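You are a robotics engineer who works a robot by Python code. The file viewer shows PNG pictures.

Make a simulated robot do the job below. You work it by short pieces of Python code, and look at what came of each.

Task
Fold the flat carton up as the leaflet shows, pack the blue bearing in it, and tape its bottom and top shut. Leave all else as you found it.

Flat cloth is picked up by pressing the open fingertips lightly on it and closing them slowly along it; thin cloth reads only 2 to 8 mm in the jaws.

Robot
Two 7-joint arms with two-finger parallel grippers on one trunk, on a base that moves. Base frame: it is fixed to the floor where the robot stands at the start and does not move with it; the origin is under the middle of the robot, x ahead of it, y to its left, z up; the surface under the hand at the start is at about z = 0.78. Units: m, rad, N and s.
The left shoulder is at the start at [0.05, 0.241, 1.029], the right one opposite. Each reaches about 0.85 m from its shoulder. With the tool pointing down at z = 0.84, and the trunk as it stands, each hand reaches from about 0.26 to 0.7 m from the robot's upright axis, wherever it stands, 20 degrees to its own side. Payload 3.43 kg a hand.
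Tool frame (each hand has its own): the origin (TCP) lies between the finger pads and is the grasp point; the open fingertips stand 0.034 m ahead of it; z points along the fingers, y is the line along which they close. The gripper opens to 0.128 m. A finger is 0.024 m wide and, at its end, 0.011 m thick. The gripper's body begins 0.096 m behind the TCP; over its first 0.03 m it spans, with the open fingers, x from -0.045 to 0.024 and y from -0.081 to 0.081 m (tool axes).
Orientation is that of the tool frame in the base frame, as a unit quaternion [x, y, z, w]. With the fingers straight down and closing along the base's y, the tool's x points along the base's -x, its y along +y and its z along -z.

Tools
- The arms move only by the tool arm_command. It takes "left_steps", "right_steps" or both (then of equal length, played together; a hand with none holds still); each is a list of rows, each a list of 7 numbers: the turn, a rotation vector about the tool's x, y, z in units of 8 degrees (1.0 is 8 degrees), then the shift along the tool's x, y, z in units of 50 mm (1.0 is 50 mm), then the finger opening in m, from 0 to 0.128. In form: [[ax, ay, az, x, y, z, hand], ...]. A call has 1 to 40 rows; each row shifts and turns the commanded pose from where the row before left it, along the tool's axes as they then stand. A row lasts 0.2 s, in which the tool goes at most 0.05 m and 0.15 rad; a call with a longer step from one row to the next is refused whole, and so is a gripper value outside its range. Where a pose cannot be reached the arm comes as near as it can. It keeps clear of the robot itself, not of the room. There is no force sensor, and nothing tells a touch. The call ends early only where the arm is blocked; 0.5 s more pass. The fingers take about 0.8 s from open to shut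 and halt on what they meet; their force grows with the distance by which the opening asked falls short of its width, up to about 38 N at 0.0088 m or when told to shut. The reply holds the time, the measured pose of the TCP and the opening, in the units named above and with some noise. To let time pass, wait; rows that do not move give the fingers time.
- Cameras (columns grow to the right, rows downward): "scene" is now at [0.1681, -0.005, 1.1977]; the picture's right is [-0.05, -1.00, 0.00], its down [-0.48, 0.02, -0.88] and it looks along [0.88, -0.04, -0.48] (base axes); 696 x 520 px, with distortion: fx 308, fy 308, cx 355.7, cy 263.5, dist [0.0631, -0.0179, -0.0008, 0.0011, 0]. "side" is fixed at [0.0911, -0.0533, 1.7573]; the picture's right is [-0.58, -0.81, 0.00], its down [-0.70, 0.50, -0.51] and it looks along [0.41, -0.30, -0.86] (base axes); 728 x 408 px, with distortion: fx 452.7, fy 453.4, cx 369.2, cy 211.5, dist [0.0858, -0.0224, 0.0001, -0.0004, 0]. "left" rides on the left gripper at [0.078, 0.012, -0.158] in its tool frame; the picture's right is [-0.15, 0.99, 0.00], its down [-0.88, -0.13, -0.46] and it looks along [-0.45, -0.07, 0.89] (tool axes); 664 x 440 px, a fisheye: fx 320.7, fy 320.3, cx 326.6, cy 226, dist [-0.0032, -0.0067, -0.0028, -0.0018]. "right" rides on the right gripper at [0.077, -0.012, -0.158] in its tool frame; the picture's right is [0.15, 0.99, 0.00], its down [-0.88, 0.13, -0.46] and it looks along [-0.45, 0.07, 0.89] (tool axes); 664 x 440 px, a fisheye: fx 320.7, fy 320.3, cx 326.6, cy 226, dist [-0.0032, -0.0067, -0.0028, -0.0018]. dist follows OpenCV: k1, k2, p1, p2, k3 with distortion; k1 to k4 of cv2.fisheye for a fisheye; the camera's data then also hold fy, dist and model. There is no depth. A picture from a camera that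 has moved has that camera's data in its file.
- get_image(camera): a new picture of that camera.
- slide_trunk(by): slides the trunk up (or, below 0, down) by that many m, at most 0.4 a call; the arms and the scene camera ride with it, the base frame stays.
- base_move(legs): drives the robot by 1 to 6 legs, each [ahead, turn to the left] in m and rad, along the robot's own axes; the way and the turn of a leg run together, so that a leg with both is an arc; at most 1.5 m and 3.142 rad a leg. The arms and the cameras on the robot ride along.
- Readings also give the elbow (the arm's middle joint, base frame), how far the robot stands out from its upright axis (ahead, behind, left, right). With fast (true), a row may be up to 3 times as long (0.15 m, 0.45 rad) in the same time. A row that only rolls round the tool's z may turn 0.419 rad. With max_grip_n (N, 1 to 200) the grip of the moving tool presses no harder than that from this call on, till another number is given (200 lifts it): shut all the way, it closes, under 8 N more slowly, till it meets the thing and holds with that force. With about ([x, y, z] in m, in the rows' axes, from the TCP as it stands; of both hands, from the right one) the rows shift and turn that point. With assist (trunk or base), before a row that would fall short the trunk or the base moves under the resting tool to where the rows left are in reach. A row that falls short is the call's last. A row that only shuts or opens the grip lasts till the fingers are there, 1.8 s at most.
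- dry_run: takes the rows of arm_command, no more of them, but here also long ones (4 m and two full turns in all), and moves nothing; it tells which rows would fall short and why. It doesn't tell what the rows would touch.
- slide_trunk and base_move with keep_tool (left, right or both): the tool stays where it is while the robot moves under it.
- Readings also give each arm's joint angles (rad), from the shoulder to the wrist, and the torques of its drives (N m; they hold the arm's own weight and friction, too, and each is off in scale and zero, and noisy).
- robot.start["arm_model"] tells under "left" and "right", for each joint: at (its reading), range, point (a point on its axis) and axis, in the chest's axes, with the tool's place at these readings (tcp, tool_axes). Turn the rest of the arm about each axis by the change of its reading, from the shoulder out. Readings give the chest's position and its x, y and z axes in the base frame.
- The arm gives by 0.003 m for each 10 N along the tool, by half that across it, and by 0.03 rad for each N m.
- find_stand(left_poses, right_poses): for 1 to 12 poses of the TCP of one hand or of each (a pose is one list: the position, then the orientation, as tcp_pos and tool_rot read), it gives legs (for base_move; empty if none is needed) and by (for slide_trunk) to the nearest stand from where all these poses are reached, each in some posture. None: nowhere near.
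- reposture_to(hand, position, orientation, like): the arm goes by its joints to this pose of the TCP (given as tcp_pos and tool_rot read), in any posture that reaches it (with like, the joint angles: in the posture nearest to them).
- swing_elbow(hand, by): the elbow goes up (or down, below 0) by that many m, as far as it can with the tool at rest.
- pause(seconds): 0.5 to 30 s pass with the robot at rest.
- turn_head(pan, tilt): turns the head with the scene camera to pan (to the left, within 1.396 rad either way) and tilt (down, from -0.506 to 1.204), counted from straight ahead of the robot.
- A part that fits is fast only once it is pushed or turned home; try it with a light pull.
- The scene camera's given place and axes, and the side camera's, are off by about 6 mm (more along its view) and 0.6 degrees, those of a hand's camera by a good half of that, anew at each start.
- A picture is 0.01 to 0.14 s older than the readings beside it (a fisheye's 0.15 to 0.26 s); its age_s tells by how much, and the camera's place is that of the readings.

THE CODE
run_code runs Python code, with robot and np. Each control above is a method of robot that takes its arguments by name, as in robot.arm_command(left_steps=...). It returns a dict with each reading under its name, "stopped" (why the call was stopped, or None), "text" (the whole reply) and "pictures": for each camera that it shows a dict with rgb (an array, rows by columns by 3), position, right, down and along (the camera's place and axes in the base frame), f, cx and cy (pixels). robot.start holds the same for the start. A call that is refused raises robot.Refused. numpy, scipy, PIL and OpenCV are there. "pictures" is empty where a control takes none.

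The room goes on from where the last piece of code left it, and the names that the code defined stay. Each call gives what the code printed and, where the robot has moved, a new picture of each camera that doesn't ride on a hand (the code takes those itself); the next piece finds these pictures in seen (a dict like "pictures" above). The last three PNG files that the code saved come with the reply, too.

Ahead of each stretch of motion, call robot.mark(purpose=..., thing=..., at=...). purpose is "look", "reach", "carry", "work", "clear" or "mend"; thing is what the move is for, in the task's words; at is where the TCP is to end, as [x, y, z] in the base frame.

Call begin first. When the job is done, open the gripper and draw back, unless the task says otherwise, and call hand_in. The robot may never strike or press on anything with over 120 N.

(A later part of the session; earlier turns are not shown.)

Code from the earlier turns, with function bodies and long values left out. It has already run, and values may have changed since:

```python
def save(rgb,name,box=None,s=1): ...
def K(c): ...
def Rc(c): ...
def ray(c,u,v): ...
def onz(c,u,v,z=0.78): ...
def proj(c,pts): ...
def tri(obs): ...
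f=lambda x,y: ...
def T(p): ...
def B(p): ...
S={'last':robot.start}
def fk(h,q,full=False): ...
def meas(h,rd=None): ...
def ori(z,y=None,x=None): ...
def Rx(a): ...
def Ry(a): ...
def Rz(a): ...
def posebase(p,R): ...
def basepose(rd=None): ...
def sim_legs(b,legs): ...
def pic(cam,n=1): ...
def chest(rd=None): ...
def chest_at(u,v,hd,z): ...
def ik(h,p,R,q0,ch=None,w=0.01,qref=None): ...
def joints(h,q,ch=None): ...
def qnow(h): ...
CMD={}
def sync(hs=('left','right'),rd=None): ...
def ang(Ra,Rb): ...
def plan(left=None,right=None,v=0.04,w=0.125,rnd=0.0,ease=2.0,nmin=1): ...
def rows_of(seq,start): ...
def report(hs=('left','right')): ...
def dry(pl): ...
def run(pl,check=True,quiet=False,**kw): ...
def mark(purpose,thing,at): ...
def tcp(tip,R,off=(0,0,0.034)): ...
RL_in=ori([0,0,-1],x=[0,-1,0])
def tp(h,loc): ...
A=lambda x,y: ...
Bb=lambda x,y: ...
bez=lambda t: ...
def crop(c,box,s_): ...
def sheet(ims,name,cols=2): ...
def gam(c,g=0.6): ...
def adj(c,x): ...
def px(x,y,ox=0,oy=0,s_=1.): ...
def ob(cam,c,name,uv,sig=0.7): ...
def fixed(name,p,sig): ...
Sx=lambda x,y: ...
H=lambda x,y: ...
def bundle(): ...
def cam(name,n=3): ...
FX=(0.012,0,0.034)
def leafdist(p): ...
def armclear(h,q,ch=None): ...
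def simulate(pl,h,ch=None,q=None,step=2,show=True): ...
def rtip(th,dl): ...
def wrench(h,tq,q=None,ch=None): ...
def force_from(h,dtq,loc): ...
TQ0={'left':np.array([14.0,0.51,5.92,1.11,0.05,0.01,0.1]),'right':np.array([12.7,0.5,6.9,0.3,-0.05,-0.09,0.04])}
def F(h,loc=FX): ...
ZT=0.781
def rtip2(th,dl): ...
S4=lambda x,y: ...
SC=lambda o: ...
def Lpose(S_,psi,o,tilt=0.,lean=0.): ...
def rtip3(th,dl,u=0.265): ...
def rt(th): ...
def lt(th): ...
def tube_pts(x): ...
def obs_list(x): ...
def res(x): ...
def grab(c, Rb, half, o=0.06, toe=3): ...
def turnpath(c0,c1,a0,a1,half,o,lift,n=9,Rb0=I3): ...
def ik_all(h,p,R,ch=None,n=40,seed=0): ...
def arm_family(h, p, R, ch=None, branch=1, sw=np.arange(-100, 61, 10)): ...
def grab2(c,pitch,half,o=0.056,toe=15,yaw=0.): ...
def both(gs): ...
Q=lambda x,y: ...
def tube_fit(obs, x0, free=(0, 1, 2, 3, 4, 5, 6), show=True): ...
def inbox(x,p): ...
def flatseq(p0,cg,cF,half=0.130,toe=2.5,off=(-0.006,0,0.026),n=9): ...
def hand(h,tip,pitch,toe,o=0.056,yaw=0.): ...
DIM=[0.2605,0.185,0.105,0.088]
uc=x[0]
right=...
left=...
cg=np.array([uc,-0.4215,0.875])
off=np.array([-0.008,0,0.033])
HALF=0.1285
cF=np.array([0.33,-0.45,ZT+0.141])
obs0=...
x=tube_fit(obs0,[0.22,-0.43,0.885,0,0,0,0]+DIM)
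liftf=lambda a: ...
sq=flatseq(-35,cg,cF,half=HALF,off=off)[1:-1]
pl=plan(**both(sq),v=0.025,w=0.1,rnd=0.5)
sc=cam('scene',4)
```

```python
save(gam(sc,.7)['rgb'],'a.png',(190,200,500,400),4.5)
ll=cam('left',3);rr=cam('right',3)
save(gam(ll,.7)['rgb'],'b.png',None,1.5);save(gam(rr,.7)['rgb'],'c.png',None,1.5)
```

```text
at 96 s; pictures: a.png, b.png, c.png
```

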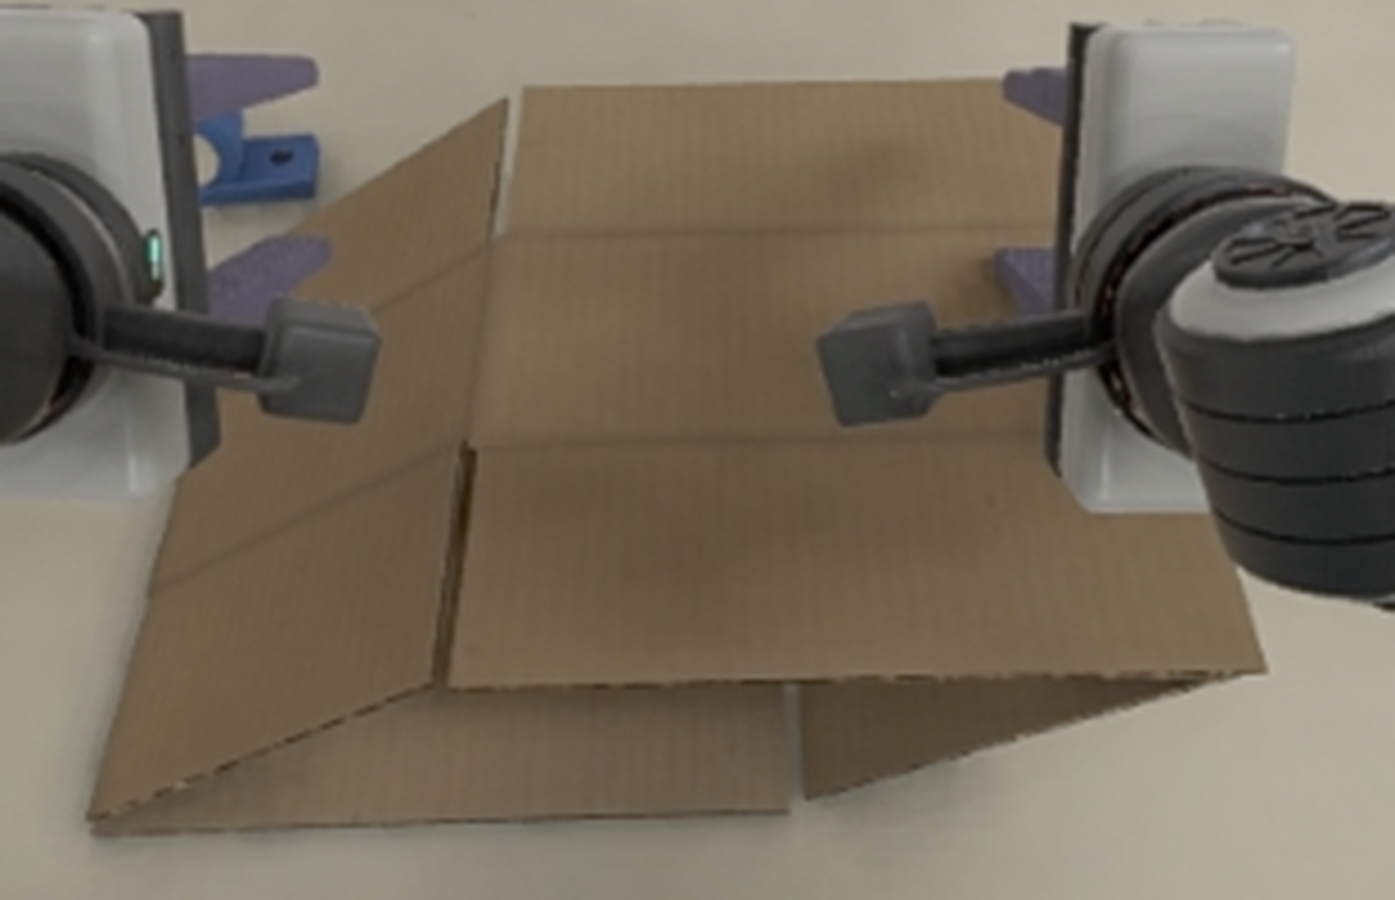

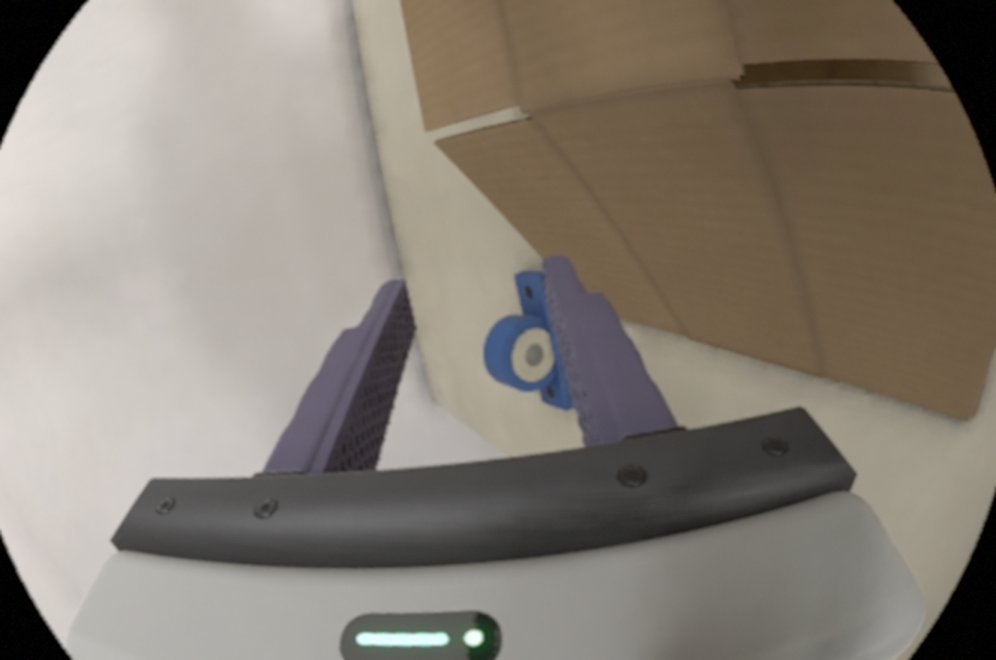

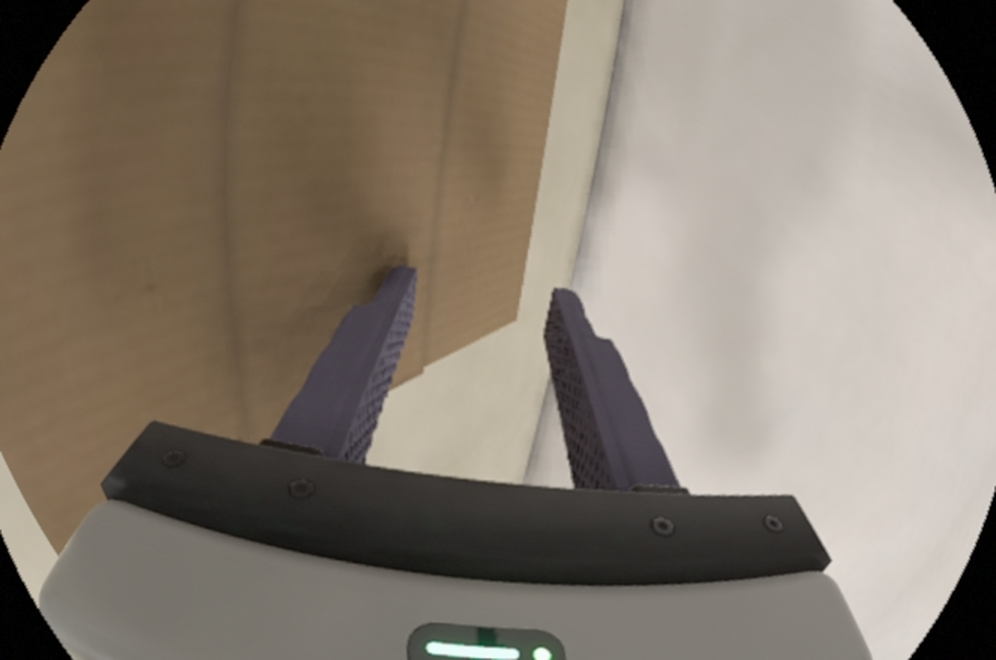

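```python
pr=CMD['right'];
right=[(pr[0]+[-0.005,0,0.05],pr[1],0.056),(pr[0]+[-0.02,-0.05,0.10],pr[1],0.05)]
Rl=Ry(-15)@Rx(-20)@RL_in
left=[(CMD['left'][0]+[0,0.05,0.02],Ry(-40)@Rx(-10)@RL_in,0.05),([0.28,-0.17,0.99],Rl,0.04)]
mark('clear','flat carton',right[-1][0])
run(plan(left=left,right=right,v=0.035,rnd=0.7))
mark('reach','flat carton',[0.06,-0.55,0.91])
S['last']=robot.base_move(legs=[[-0.20,0.0]]);sync();report();print(basepose())
sc=cam('scene',4);save(gam(sc,.7)['rgb'],'a.png',(220,130,480,330),5)
sd=cam('side',3);save(gam(sd,.7)['rgb'],'b.png',(180,120,420,330),5)
```

```text
left p [ 0.2797 -0.1699  0.992 ] err mm [-0.3  0.1  2. ] rot [ 0.1 -0.3  0. ] open 0.0406 
   q [2.049, 1.145, -2.018, 1.663, -1.164, 1.166, -1.21] elbow [-0.054  0.026  1.21 ] tq [10.71, -3.74, 6.47, -0.32, 0.26, -0.38, 0.13]
right p [ 0.2502 -0.6416  1.0477] err mm [ 0.6  0.4 -0.5] rot [-0.1  0.2  0.2] open 0.0501 
   q [2.002, 0.84, -1.869, 2.435, -2.337, 1.398, 0.145] elbow [ 0.032 -0.949  1.236] tq [9.2, -2.52, 5.48, -1.76, -0.96, 0.02, 0.02]
t 98.5 chest [-0.2292 -0.4928  1.1513]
left p [ 0.0749 -0.1744  0.9922] err mm [0. 0. 0.] rot [0. 0. 0.] open 0.0406 
   q [2.049, 1.145, -2.018, 1.663, -1.164, 1.166, -1.21] elbow [-0.259  0.021  1.208] tq [10.38, -4.37, 6.39, -0.53, 0.21, -0.37, 0.13]
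right p [ 0.0457 -0.646   1.0471] err mm [0. 0. 0.] rot [0. 0. 0.] open 0.0501 
   q [2.0, 0.84, -1.869, 2.433, -2.337, 1.396, 0.145] elbow [-0.173 -0.951  1.235] tq [9.74, -2.07, 6.17, -1.93, -1.01, 0.15, -0.02]
t 100.4 chest [-0.4332 -0.4969  1.1494]
[-0.4333 -0.4944  0.0181]
at 100 s; pictures: scene, side, a.png, b.png
```

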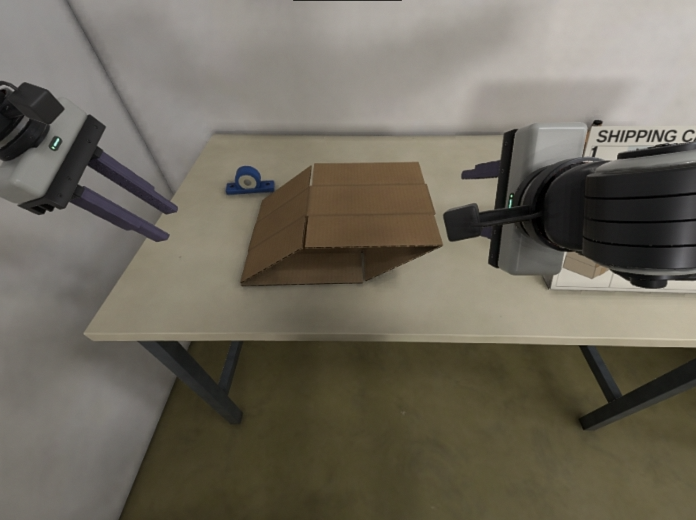

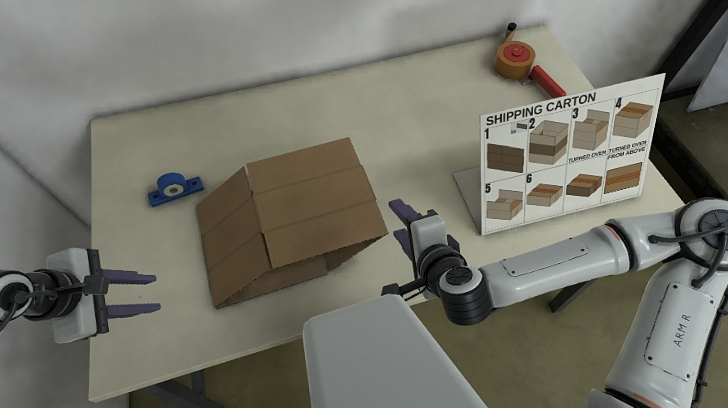

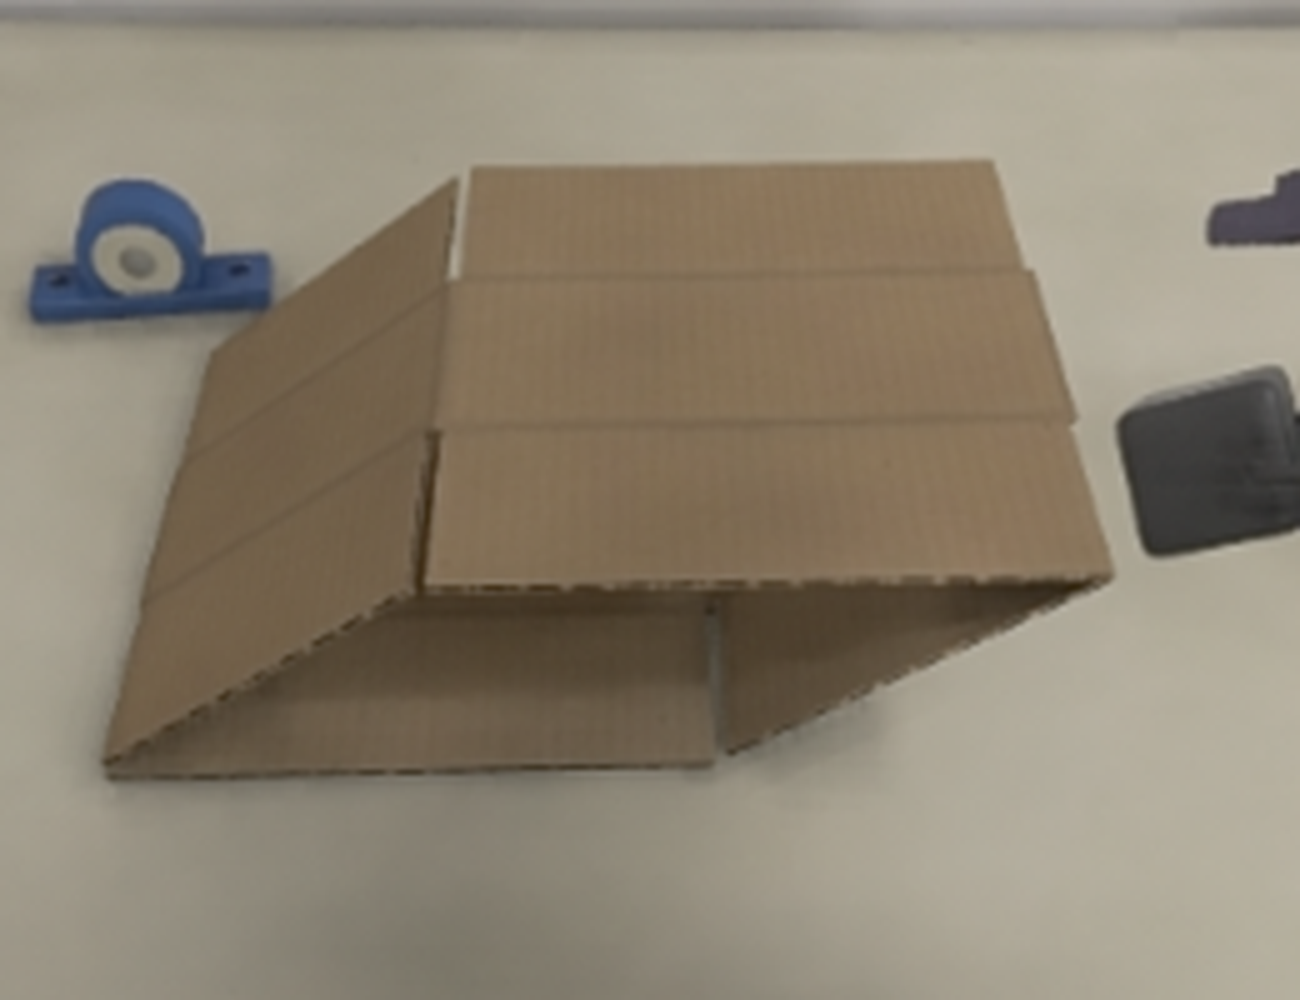

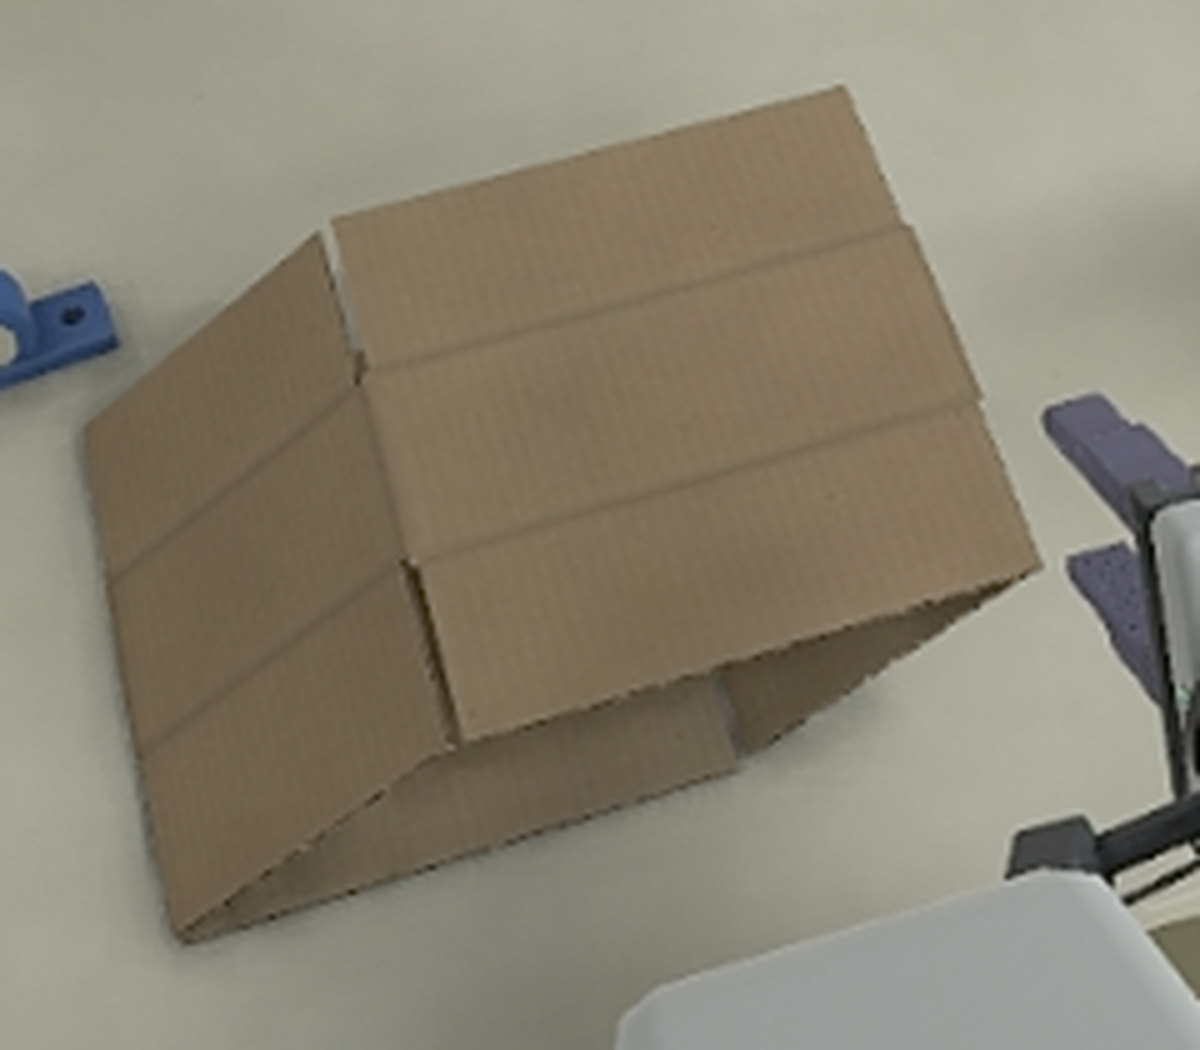

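```python
Qa=lambda x,y:px(x,y,220,130,5);Qb=lambda x,y:px(x,y,180,120,5)
for n,a,b in[('NLtop',(426,583),(463,741)),('NRtop',(1113,574),(1042,566)),('FLtop',(471,167),(332,219)),('FRtop',(992,160),(844,86)),('wNR',(1076,420),(981,400)),('wFR',(1033,270),(912,225)),('NLbot',(106,777),(185,943)),('NRbot',(713,763),(737,770)),('FLbot',(211,352),(84,430))]:
    ob('scene',pic('scene',1) if False else adj(sc,np.zeros(6)),'x',(0,0)) if False else None
    p,e=tri([(sc,*Qa(*a)),(sd,*Qb(*b))]);print(n,T(p),e)
def handF(tip,pitch,toe,o):   # right hand, camera on the outer side; tip = middle between the fingertips
    R=Ry(-pitch)@Rx(toe)@RL_in;return (tcp(tip,R),R,o)
for pitch,tip in((90,[0.08,-0.52,0.905]),(90,[0.225,-0.50,0.905]),(45,[0.23,-0.5,0.99]),(0,[0.17,-0.5,0.94])):
    p,R,_=handF(tip,pitch,8,0.03)
    print(pitch,[(int(s_),np.round(q,2).tolist(),round(float(m),2)) for s_,q,e,m in arm_family('right',p,R,branch=-1,sw=[0,-25,-50])])
```

```text
NLtop [ 0.1037 -0.3936  0.8932] [0.0, 0.0]
NRtop [ 0.1166 -0.6469  0.8895] [0.0001, 0.0001]
FLtop [ 0.3822 -0.3815  0.8944] [0.0001, 0.0001]
FRtop [ 0.3953 -0.633   0.893 ] [0.0003, 0.0003]
wNR [ 0.205  -0.6462  0.8895] [0.0003, 0.0003]
wFR [ 0.3063 -0.642   0.8916] [0.0001, 0.0001]
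NLbot [ 0.0951 -0.2507  0.7852] [0.001, 0.001]
NRbot [ 0.1066 -0.5008  0.7847] [0.0001, 0.0001]
FLbot [ 0.3689 -0.2357  0.7926] [0.0002, 0.0002]
90 [(0, [1.16, 0.35, -2.08, 2.02, -0.6, -1.76, 0.36], 0.25), (-25, [0.78, 0.47, -1.68, 2.02, -0.85, -1.51, 0.08], 0.5), (-50, [0.38, 0.43, -1.26, 2.02, -1.03, -1.21, -0.14], 0.49)]
90 [(0, [1.16, 0.3, -1.85, 1.56, -0.53, -1.29, 0.39], 0.7), (-25, [0.84, 0.32, -1.43, 1.56, -0.74, -1.11, 0.13], 0.73), (-50, [0.55, 0.23, -1.04, 1.56, -0.91, -0.88, -0.12], 0.63)]
45 [(0, [1.62, 0.33, -1.54, 1.54, 0.91, -1.23, -0.29], 0.73), (-25, [1.32, 0.26, -1.13, 1.54, 0.65, -1.45, -0.51], 0.56), (-50, [1.07, 0.09, -0.77, 1.54, 0.35, -1.59, -0.78], 0.41)]
0 [(0, [1.66, 0.01, -1.54, 0.7, 1.71, -1.57, -0.86], 0.41), (-25, [1.52, -0.02, -1.13, 0.69, 1.3, -1.72, -0.87], 0.29), (-50, [1.41, -0.11, -0.72, 0.69, 0.88, -1.85, -0.94], 0.15)]
at 100 s; pictures: none, as the robot has not moved
```

```python
def jpath(h,q0,q1,n=9):
    c,C=chest()
    for s_ in np.linspace(0,1,n):
        q=q0+(q1-q0)*s_;p,R,pts,_=fk(h,q,True);p=c+C@p;R=C@R
        print(round(s_,2),'tip',np.round(p+R[:,2]*0.034,3),'z',np.round(R[:,2],2),'wrist',np.round(c+C@pts[5],3),'cam',np.round(p+R@[0.09,0,-0.17],3))
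pre=handF([0.07,-0.535,0.93],85,8,0.035)
fam=arm_family('right',pre[0],pre[1],branch=-1,sw=[0,-20]);qt=fam[0][1];print(qt)
jpath('right',qnow('right'),qt)
```

```text
[ 1.2343  0.4257 -2.0368  2.1918 -0.4743 -1.772   0.3098]
0.0 tip [ 0.075 -0.645  1.027] z [ 0.82  0.04 -0.58] wrist [-0.145 -0.657  1.183] cam [-0.095 -0.564  1.147]
0.12 tip [-0.004 -0.543  0.944] z [ 0.5   0.38 -0.78] wrist [-0.138 -0.647  1.155] cam [-0.123 -0.538  1.133]
0.25 tip [-0.099 -0.455  0.929] z [ 0.13  0.67 -0.73] wrist [-0.134 -0.636  1.126] cam [-0.134 -0.525  1.138]
0.38 tip [-0.16  -0.387  0.972] z [-0.1   0.88 -0.46] wrist [-0.134 -0.625  1.096] cam [-0.123 -0.525  1.143]
0.5 tip [-0.16  -0.347  1.036] z [-0.08  0.99 -0.11] wrist [-0.139 -0.615  1.066] cam [-0.094 -0.537  1.132]
0.62 tip [-0.101 -0.341  1.078] z [0.17 0.97 0.16] wrist [-0.147 -0.604  1.036] cam [-0.066 -0.561  1.098]
0.75 tip [-0.016 -0.373  1.069] z [0.53 0.82 0.23] wrist [-0.16  -0.594  1.007] cam [-0.055 -0.592  1.045]
0.88 tip [ 0.052 -0.441  1.01 ] z [0.84 0.52 0.11] wrist [-0.176 -0.583  0.979] cam [-0.073 -0.625  0.989]
1.0 tip [ 0.07  -0.535  0.93 ] z [ 0.99  0.14 -0.09] wrist [-0.196 -0.573  0.953] cam [-0.119 -0.653  0.947]
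at 100 s; pictures: none, as the robot has not moved
```

```python
def repost(h,pose,like):
    pb=posebase(pose[0],pose[1])
    rd=robot.reposture_to(hand=h,position=pb[:3],orientation=pb[3:],like=[float(a) for a in like]);S['last']=rd
    if rd['stopped']: print(rd['text'])
    o=CMD[h][2];p,R=meas(h);print('off',p-pose[0],np.rad2deg(ang(R,pose[1])));CMD[h]=(p,R,o);report((h,))
mark('reach','flat carton',handF([0.232,-0.515,0.8905],90,8,0.035)[0])
try: repost('right',pre,qt)
except robot.Refused as e: print('refused',e)
```

```text
off [-0.0009 -0.0011  0.0007] 0.27026839260112134
right p [ 0.0355 -0.5408  0.9336] err mm [0. 0. 0.] rot [0. 0. 0.] open 0.0501 
   q [1.169, 0.457, -1.979, 2.189, -0.524, -1.731, 0.26] elbow [-0.121 -0.854  1.034] tq [9.42, -0.36, 5.1, 2.35, -1.1, -0.25, -0.08]
t 105.0 chest [-0.4335 -0.4969  1.1498]
at 105 s; pictures: scene, side
```

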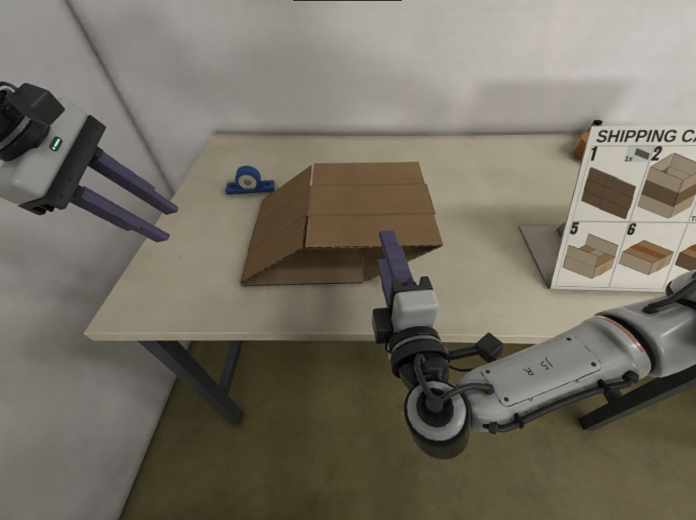

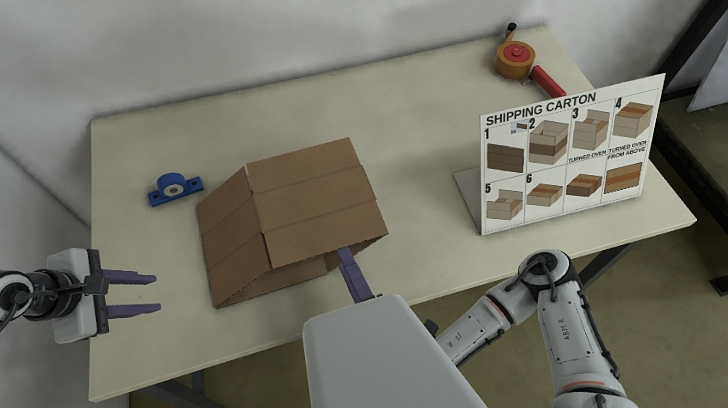

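```python
g0=handF([0.09,-0.530,0.893],90,5,0.035);g1=handF([0.229,-0.518,0.8905],90,5,0.035)
run(plan(right=[g0,g1],v=[0.025,0.025],rnd=0.4))
rr=cam('right',3);save(gam(rr,.7)['rgb'],'c.png',None,1.6)
```

```text
right p [ 0.1958 -0.5208  0.8888] err mm [ 0.6  0.2 -1.7] rot [ 0.  -0.2 -0.3] open 0.0354 
   q [1.175, 0.279, -1.92, 1.506, -0.506, -1.347, 0.468] elbow [-0.101 -0.802  1.029] tq [13.44, -1.33, 6.11, 1.04, -0.96, -0.45, -0.04]
t 107.2 chest [-0.4334 -0.4969  1.1495]
at 107 s; pictures: scene, side, c.png
```

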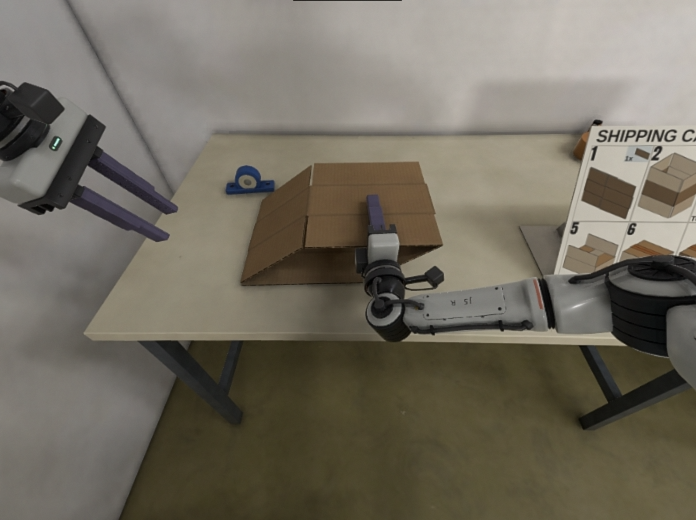

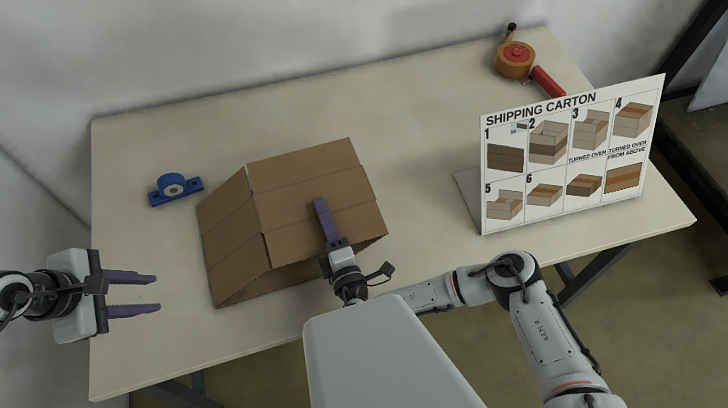

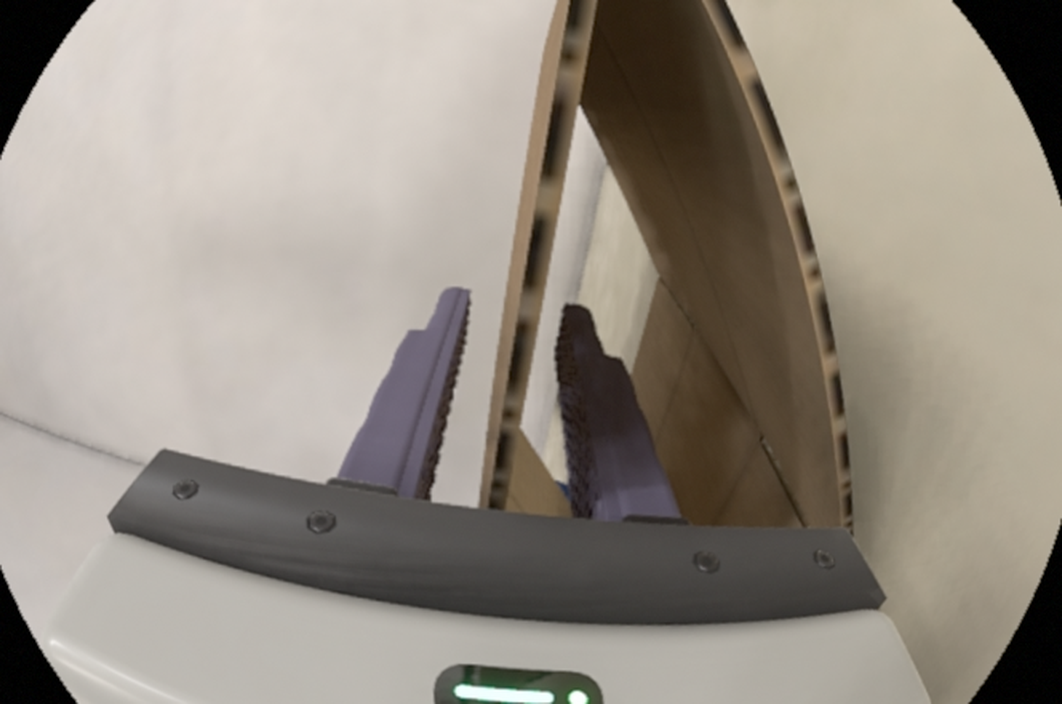

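```python
def grip(h,o,n=1,**kw):
    p,R,_=CMD[h];return run({h:[(p,R,o)]*n},check=False,**kw)
mark('carry','flat carton',[0.33,-0.47,0.975])
grip('right',0.0)
sq=[handF([0.225,-0.516,0.93],90,5,0.0)]
for a in np.linspace(10,90,9):
    s_=a/90;t=np.deg2rad(a);z=ZT+0.015+0.16*np.sin(t)+(0.15+0.035*min(1,a/25))*np.cos(t)
    sq.append(handF([0.222-0.072*s_,-0.515+0.04*s_,z+0.008*s_],90-a,5-2.8*s_,0.0))
pl=plan(right=sq,v=0.022,w=0.1,rnd=0.6);print(len(pl['right']),dry(pl))
run(pl)
rr=cam('right',2);save(gam(rr,.7)['rgb'],'c.png',None,1.4)
```

```text
right p [ 0.196  -0.5217  0.8894] err mm [ 0.8 -0.7 -1.1] rot [ 0.1 -0.1 -0.3] open 0.0032 
   q [1.176, 0.283, -1.92, 1.508, -0.506, -1.346, 0.468] elbow [-0.103 -0.801  1.028] tq [13.26, -1.14, 6.06, 1.29, -0.98, -0.38, -0.08]
t 107.9 chest [-0.4335 -0.4969  1.1495]
21 every row is in reach
right p [ 0.1514 -0.4789  1.0174] err mm [ 1.4 -2.6 19.4] rot [ 0.9 -1.2 -0.1] open 0.0027 
   q [1.637, -0.12, -1.222, 0.637, 1.358, -1.775, -0.806] elbow [-0.074 -0.677  1.179] tq [-1.31, -6.84, -1.05, 0.34, 1.42, 0.28, -0.02]
t 112.5 chest [-0.4354 -0.4984  1.1537]
at 113 s; pictures: scene, side, c.png
```

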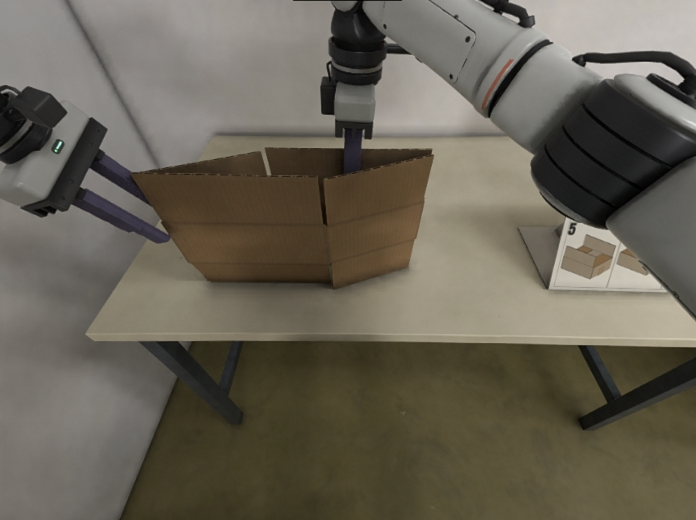

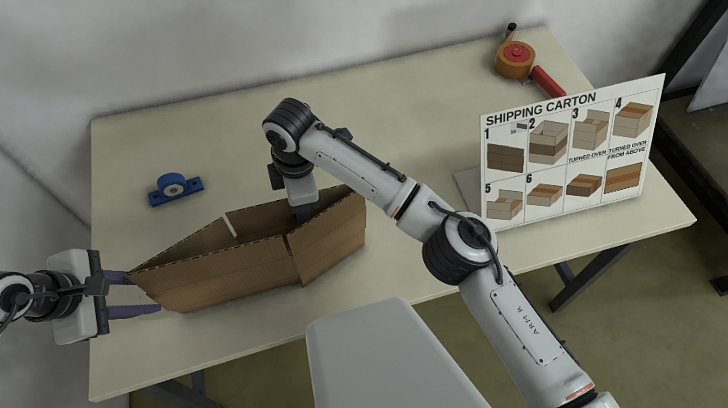

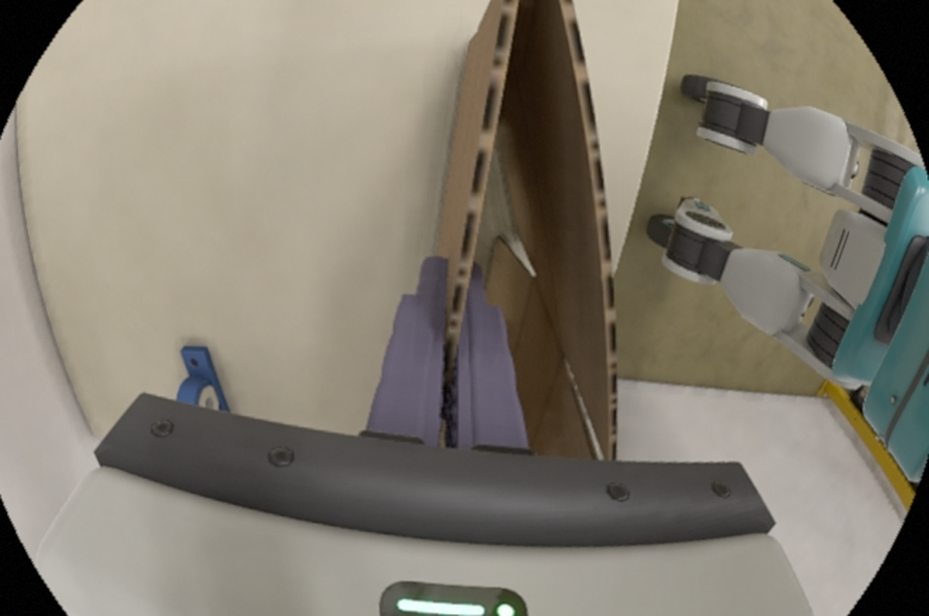

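```python
p,R,o=CMD['right']
mark('mend','flat carton',p+[0,0,0.019])
run(plan(right=[(p+[0,0,0.0185],R,0.0)],v=0.012))
ll=cam('left',3);save(gam(ll,.7)['rgb'],'c.png',None,1.4)
sc=cam('scene',4);save(gam(sc,.7)['rgb'],'a.png',(110,110,460,310),4)
sd=cam('side',3);save(gam(sd,.7)['rgb'],'b.png',(90,160,390,330),4.6)
report(('left',))
```

```text
right p [ 0.1506 -0.4756  1.0181] err mm [0.6 0.7 1.6] rot [ 0.9 -0.2  0.1] open 0.0027 
   q [1.648, -0.141, -1.215, 0.602, 1.361, -1.787, -0.822] elbow [-0.076 -0.672  1.184] tq [12.23, -1.66, 2.93, 1.2, 0.3, -0.28, 0.03]
t 113.6 chest [-0.4351 -0.4977  1.153 ]
left p [ 0.0751 -0.1732  0.9921] err mm [ 0.2  1.1 -0.1] rot [-0.2 -0.  -0. ] open 0.0406 
   q [2.046, 1.145, -2.019, 1.663, -1.164, 1.162, -1.211] elbow [-0.259  0.023  1.209] tq [10.33, -3.66, 6.43, 0.21, 0.44, -0.37, 0.1]
t 113.6 chest [-0.4351 -0.4977  1.153 ]
at 114 s; pictures: scene, side, c.png, a.png, b.png
```

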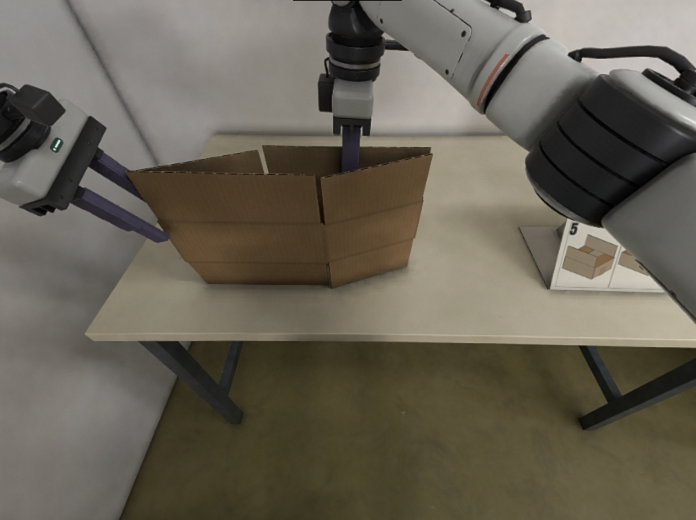

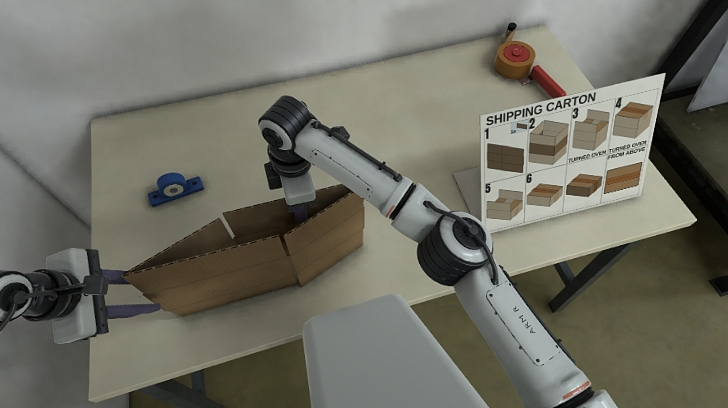

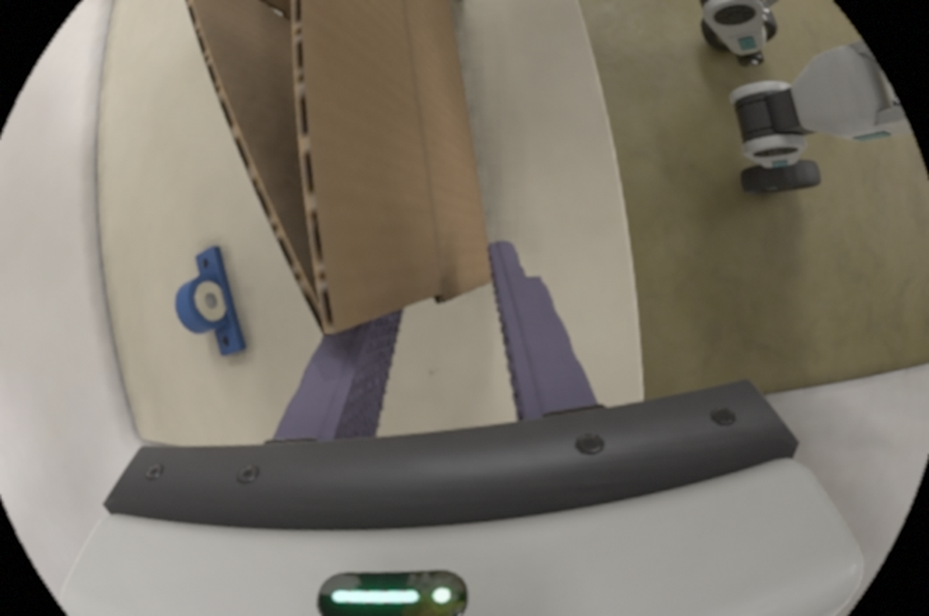

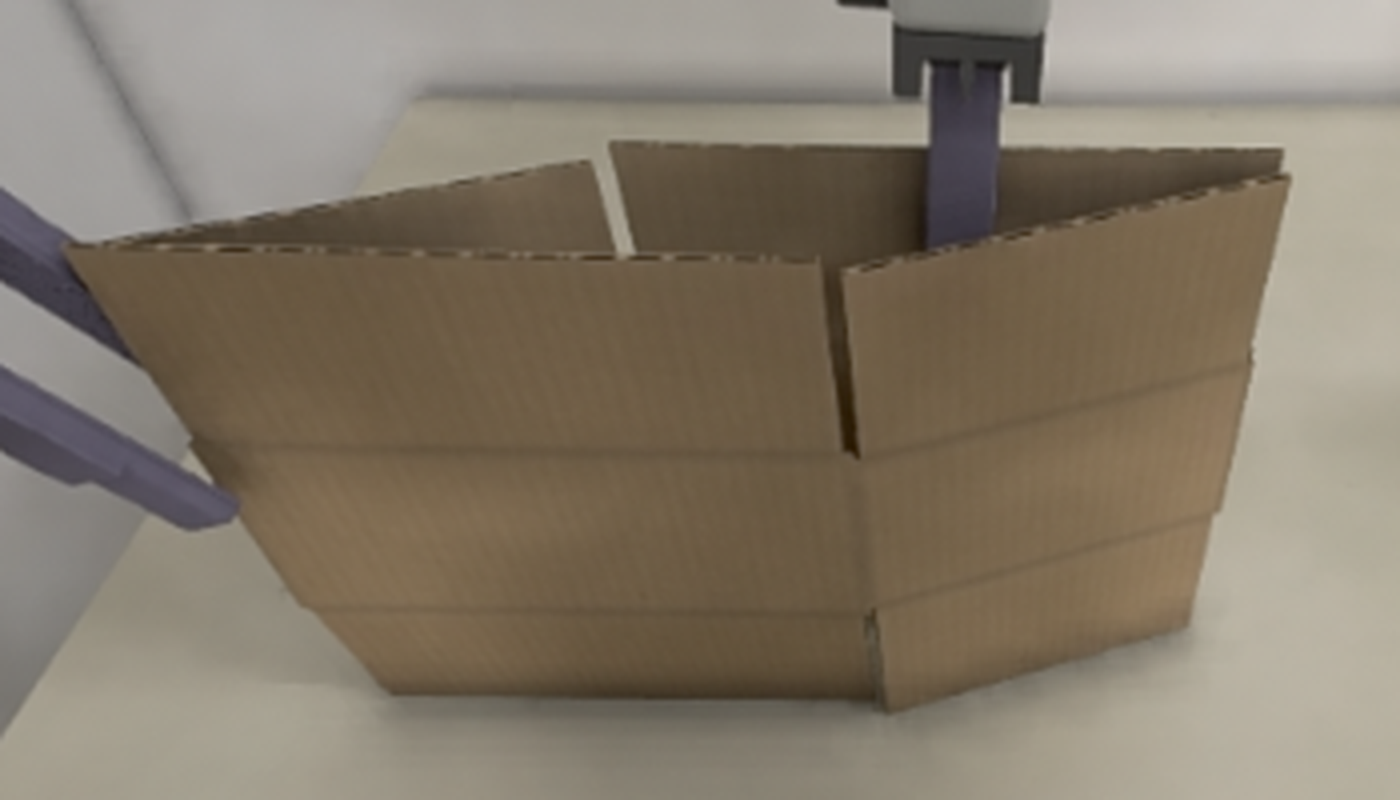

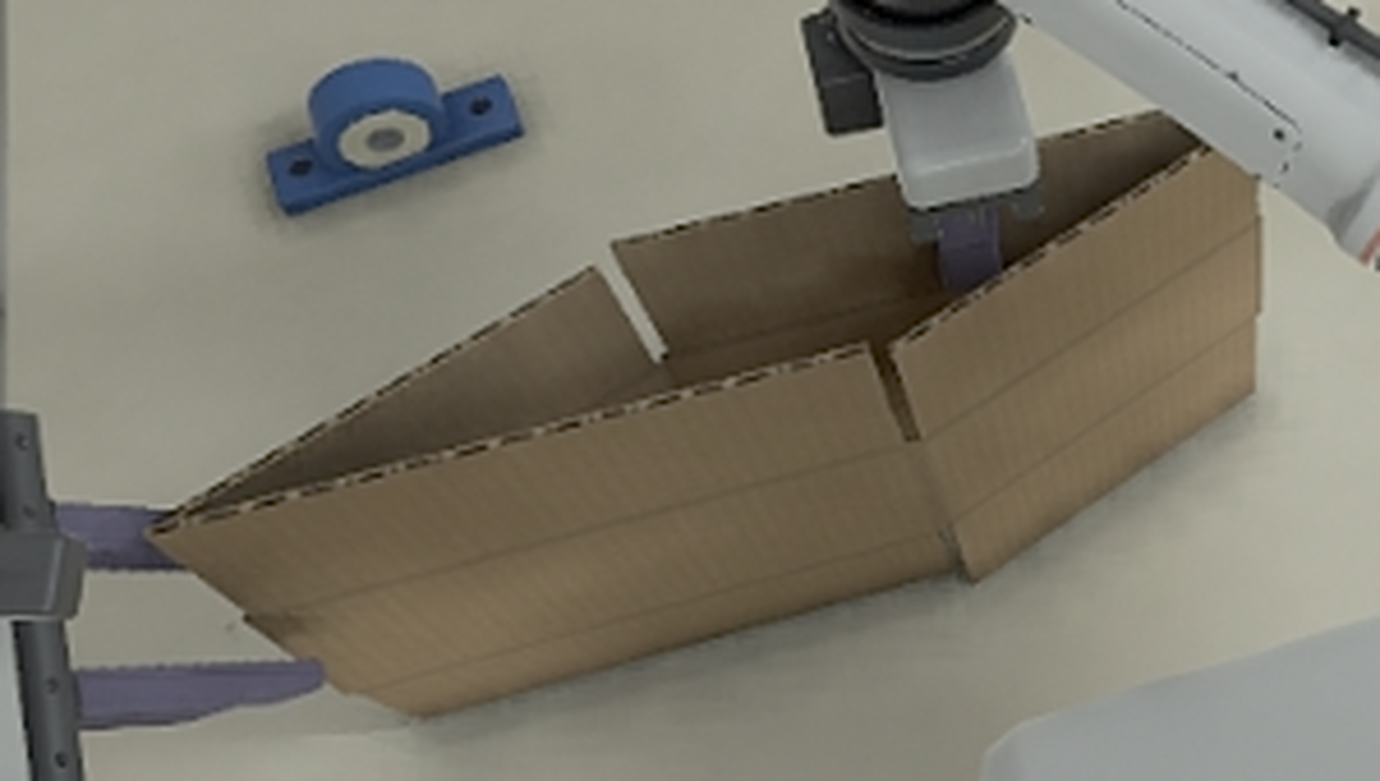

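```python
Qa=lambda x,y:px(x,y,110,110,4);Qb=lambda x,y:px(x,y,90,160,4.6)
for n,a,b in[('near long top L',(68,245),(146,534)),('near long top R',(820,262),(867,346)),('R short top near',(843,270),(890,349)),('far long top L',(610,144),(614,244)),('L short top far',(591,161),(595,269)),
 ('wall top NL',(188,441),(245,620)),('wall top NR',(853,455),(915,441)),('wall bot NL',(300,605),(338,692)),('wall bot NR',(872,612),(945,533)),('near flap bot L',(390,693),(420,716)),('near flap bot R',(877,700),(957,568)),('R short bot near',(889,713),(972,583)),('R short bot far',(1189,625),(1253,388)),('wall bot FR',(1219,513),(1261,315))]:
    p,e=tri([(sc,*Qa(*a)),(sd,*Qb(*b))]);print(n,T(p),e)
for h in('left','right'):
    p,R=meas(h);o=S['last'][h+'_opening'];print(h,p+R@[0,-o/2,0.034],p+R@[0,o/2,0.034],R[:,2])
```

```text
near long top L [ 0.0791 -0.1771  1.0588] [0.0004, 0.0004]
near long top R [ 0.0829 -0.4296  1.0569] [0.0002, 0.0002]
R short top near [ 0.0799 -0.4377  1.0559] [0.0001, 0.0001]
far long top L [ 0.15   -0.3451  1.0623] [0.0009, 0.0009]
L short top far [ 0.1438 -0.3372  1.0585] [0.0002, 0.0002]
wall top NL [ 0.0797 -0.1747  0.9726] [0.0, 0.0]
wall top NR [ 0.0837 -0.4343  0.9684] [0.0005, 0.0005]
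wall bot NL [ 0.0884 -0.1702  0.8663] [0.0003, 0.0003]
wall bot NR [ 0.083  -0.4346  0.8734] [0.0006, 0.0006]
near flap bot L [ 0.104  -0.1755  0.78  ] [0.0002, 0.0002]
near flap bot R [ 0.1061 -0.4306  0.7768] [0.0007, 0.0007]
R short bot near [ 0.0952 -0.4371  0.7798] [0.0001, 0.0001]
R short bot far [ 0.1596 -0.5998  0.7793] [0.0003, 0.0003]
wall bot FR [ 0.15   -0.6017  0.8749] [0.0001, 0.0001]
left [ 0.1032 -0.1849  0.9666] [ 0.064  -0.1849  0.9559] [ 0.2479 -0.3433 -0.9059]
right [ 0.1521 -0.4738  0.9842] [ 0.1494 -0.4738  0.9841] [ 0.0038  0.0537 -0.9985]
at 114 s; pictures: none, as the robot has not moved
```

```python
p,R,o=CMD['right'];pl_,Rl_,_=CMD['left']
mark('carry','flat carton',p+[0.17,0,0])
run(plan(left=[(pl_+[0,0.035,0.005],Rl_,0.04),(pl_+[0.02,0.05,0.02],Rl_,0.02)],right=[(p+[0,0,0.005],R,0.0),(p+[0,0,0.03],R,0.0)],v=0.014))
ll=cam('left',2);save(gam(ll,.7)['rgb'],'c.png',None,1.2)
sc=cam('scene',4);save(gam(sc,.7)['rgb'],'a.png',(110,100,460,310),4)
sd=cam('side',3);save(gam(sd,.7)['rgb'],'b.png',(90,160,390,330),4.6)
```

```text
left p [ 0.0942 -0.1227  1.0123] err mm [-0.7  1.6  0.1] rot [-0.3  0.1 -0.2] open 0.02 
   q [2.03, 1.134, -1.974, 1.461, -1.103, 1.271, -1.382] elbow [-0.258  0.021  1.212] tq [11.53, -4.24, 6.18, 0.05, 0.29, -0.4, 0.13]
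right p [ 0.1509 -0.4744  1.0463] err mm [ 0.9  1.9 -0.2] rot [-0.2 -0.3 -0.2] open 0.0027 
   q [1.714, -0.197, -1.203, 0.49, 1.356, -1.827, -0.866] elbow [-0.082 -0.655  1.204] tq [16.24, 0.9, 3.5, 1.41, 0.08, 0.03, 0.0]
t 115.6 chest [-0.4342 -0.4979  1.1526]
at 116 s; pictures: scene, side, c.png, a.png, b.png
```

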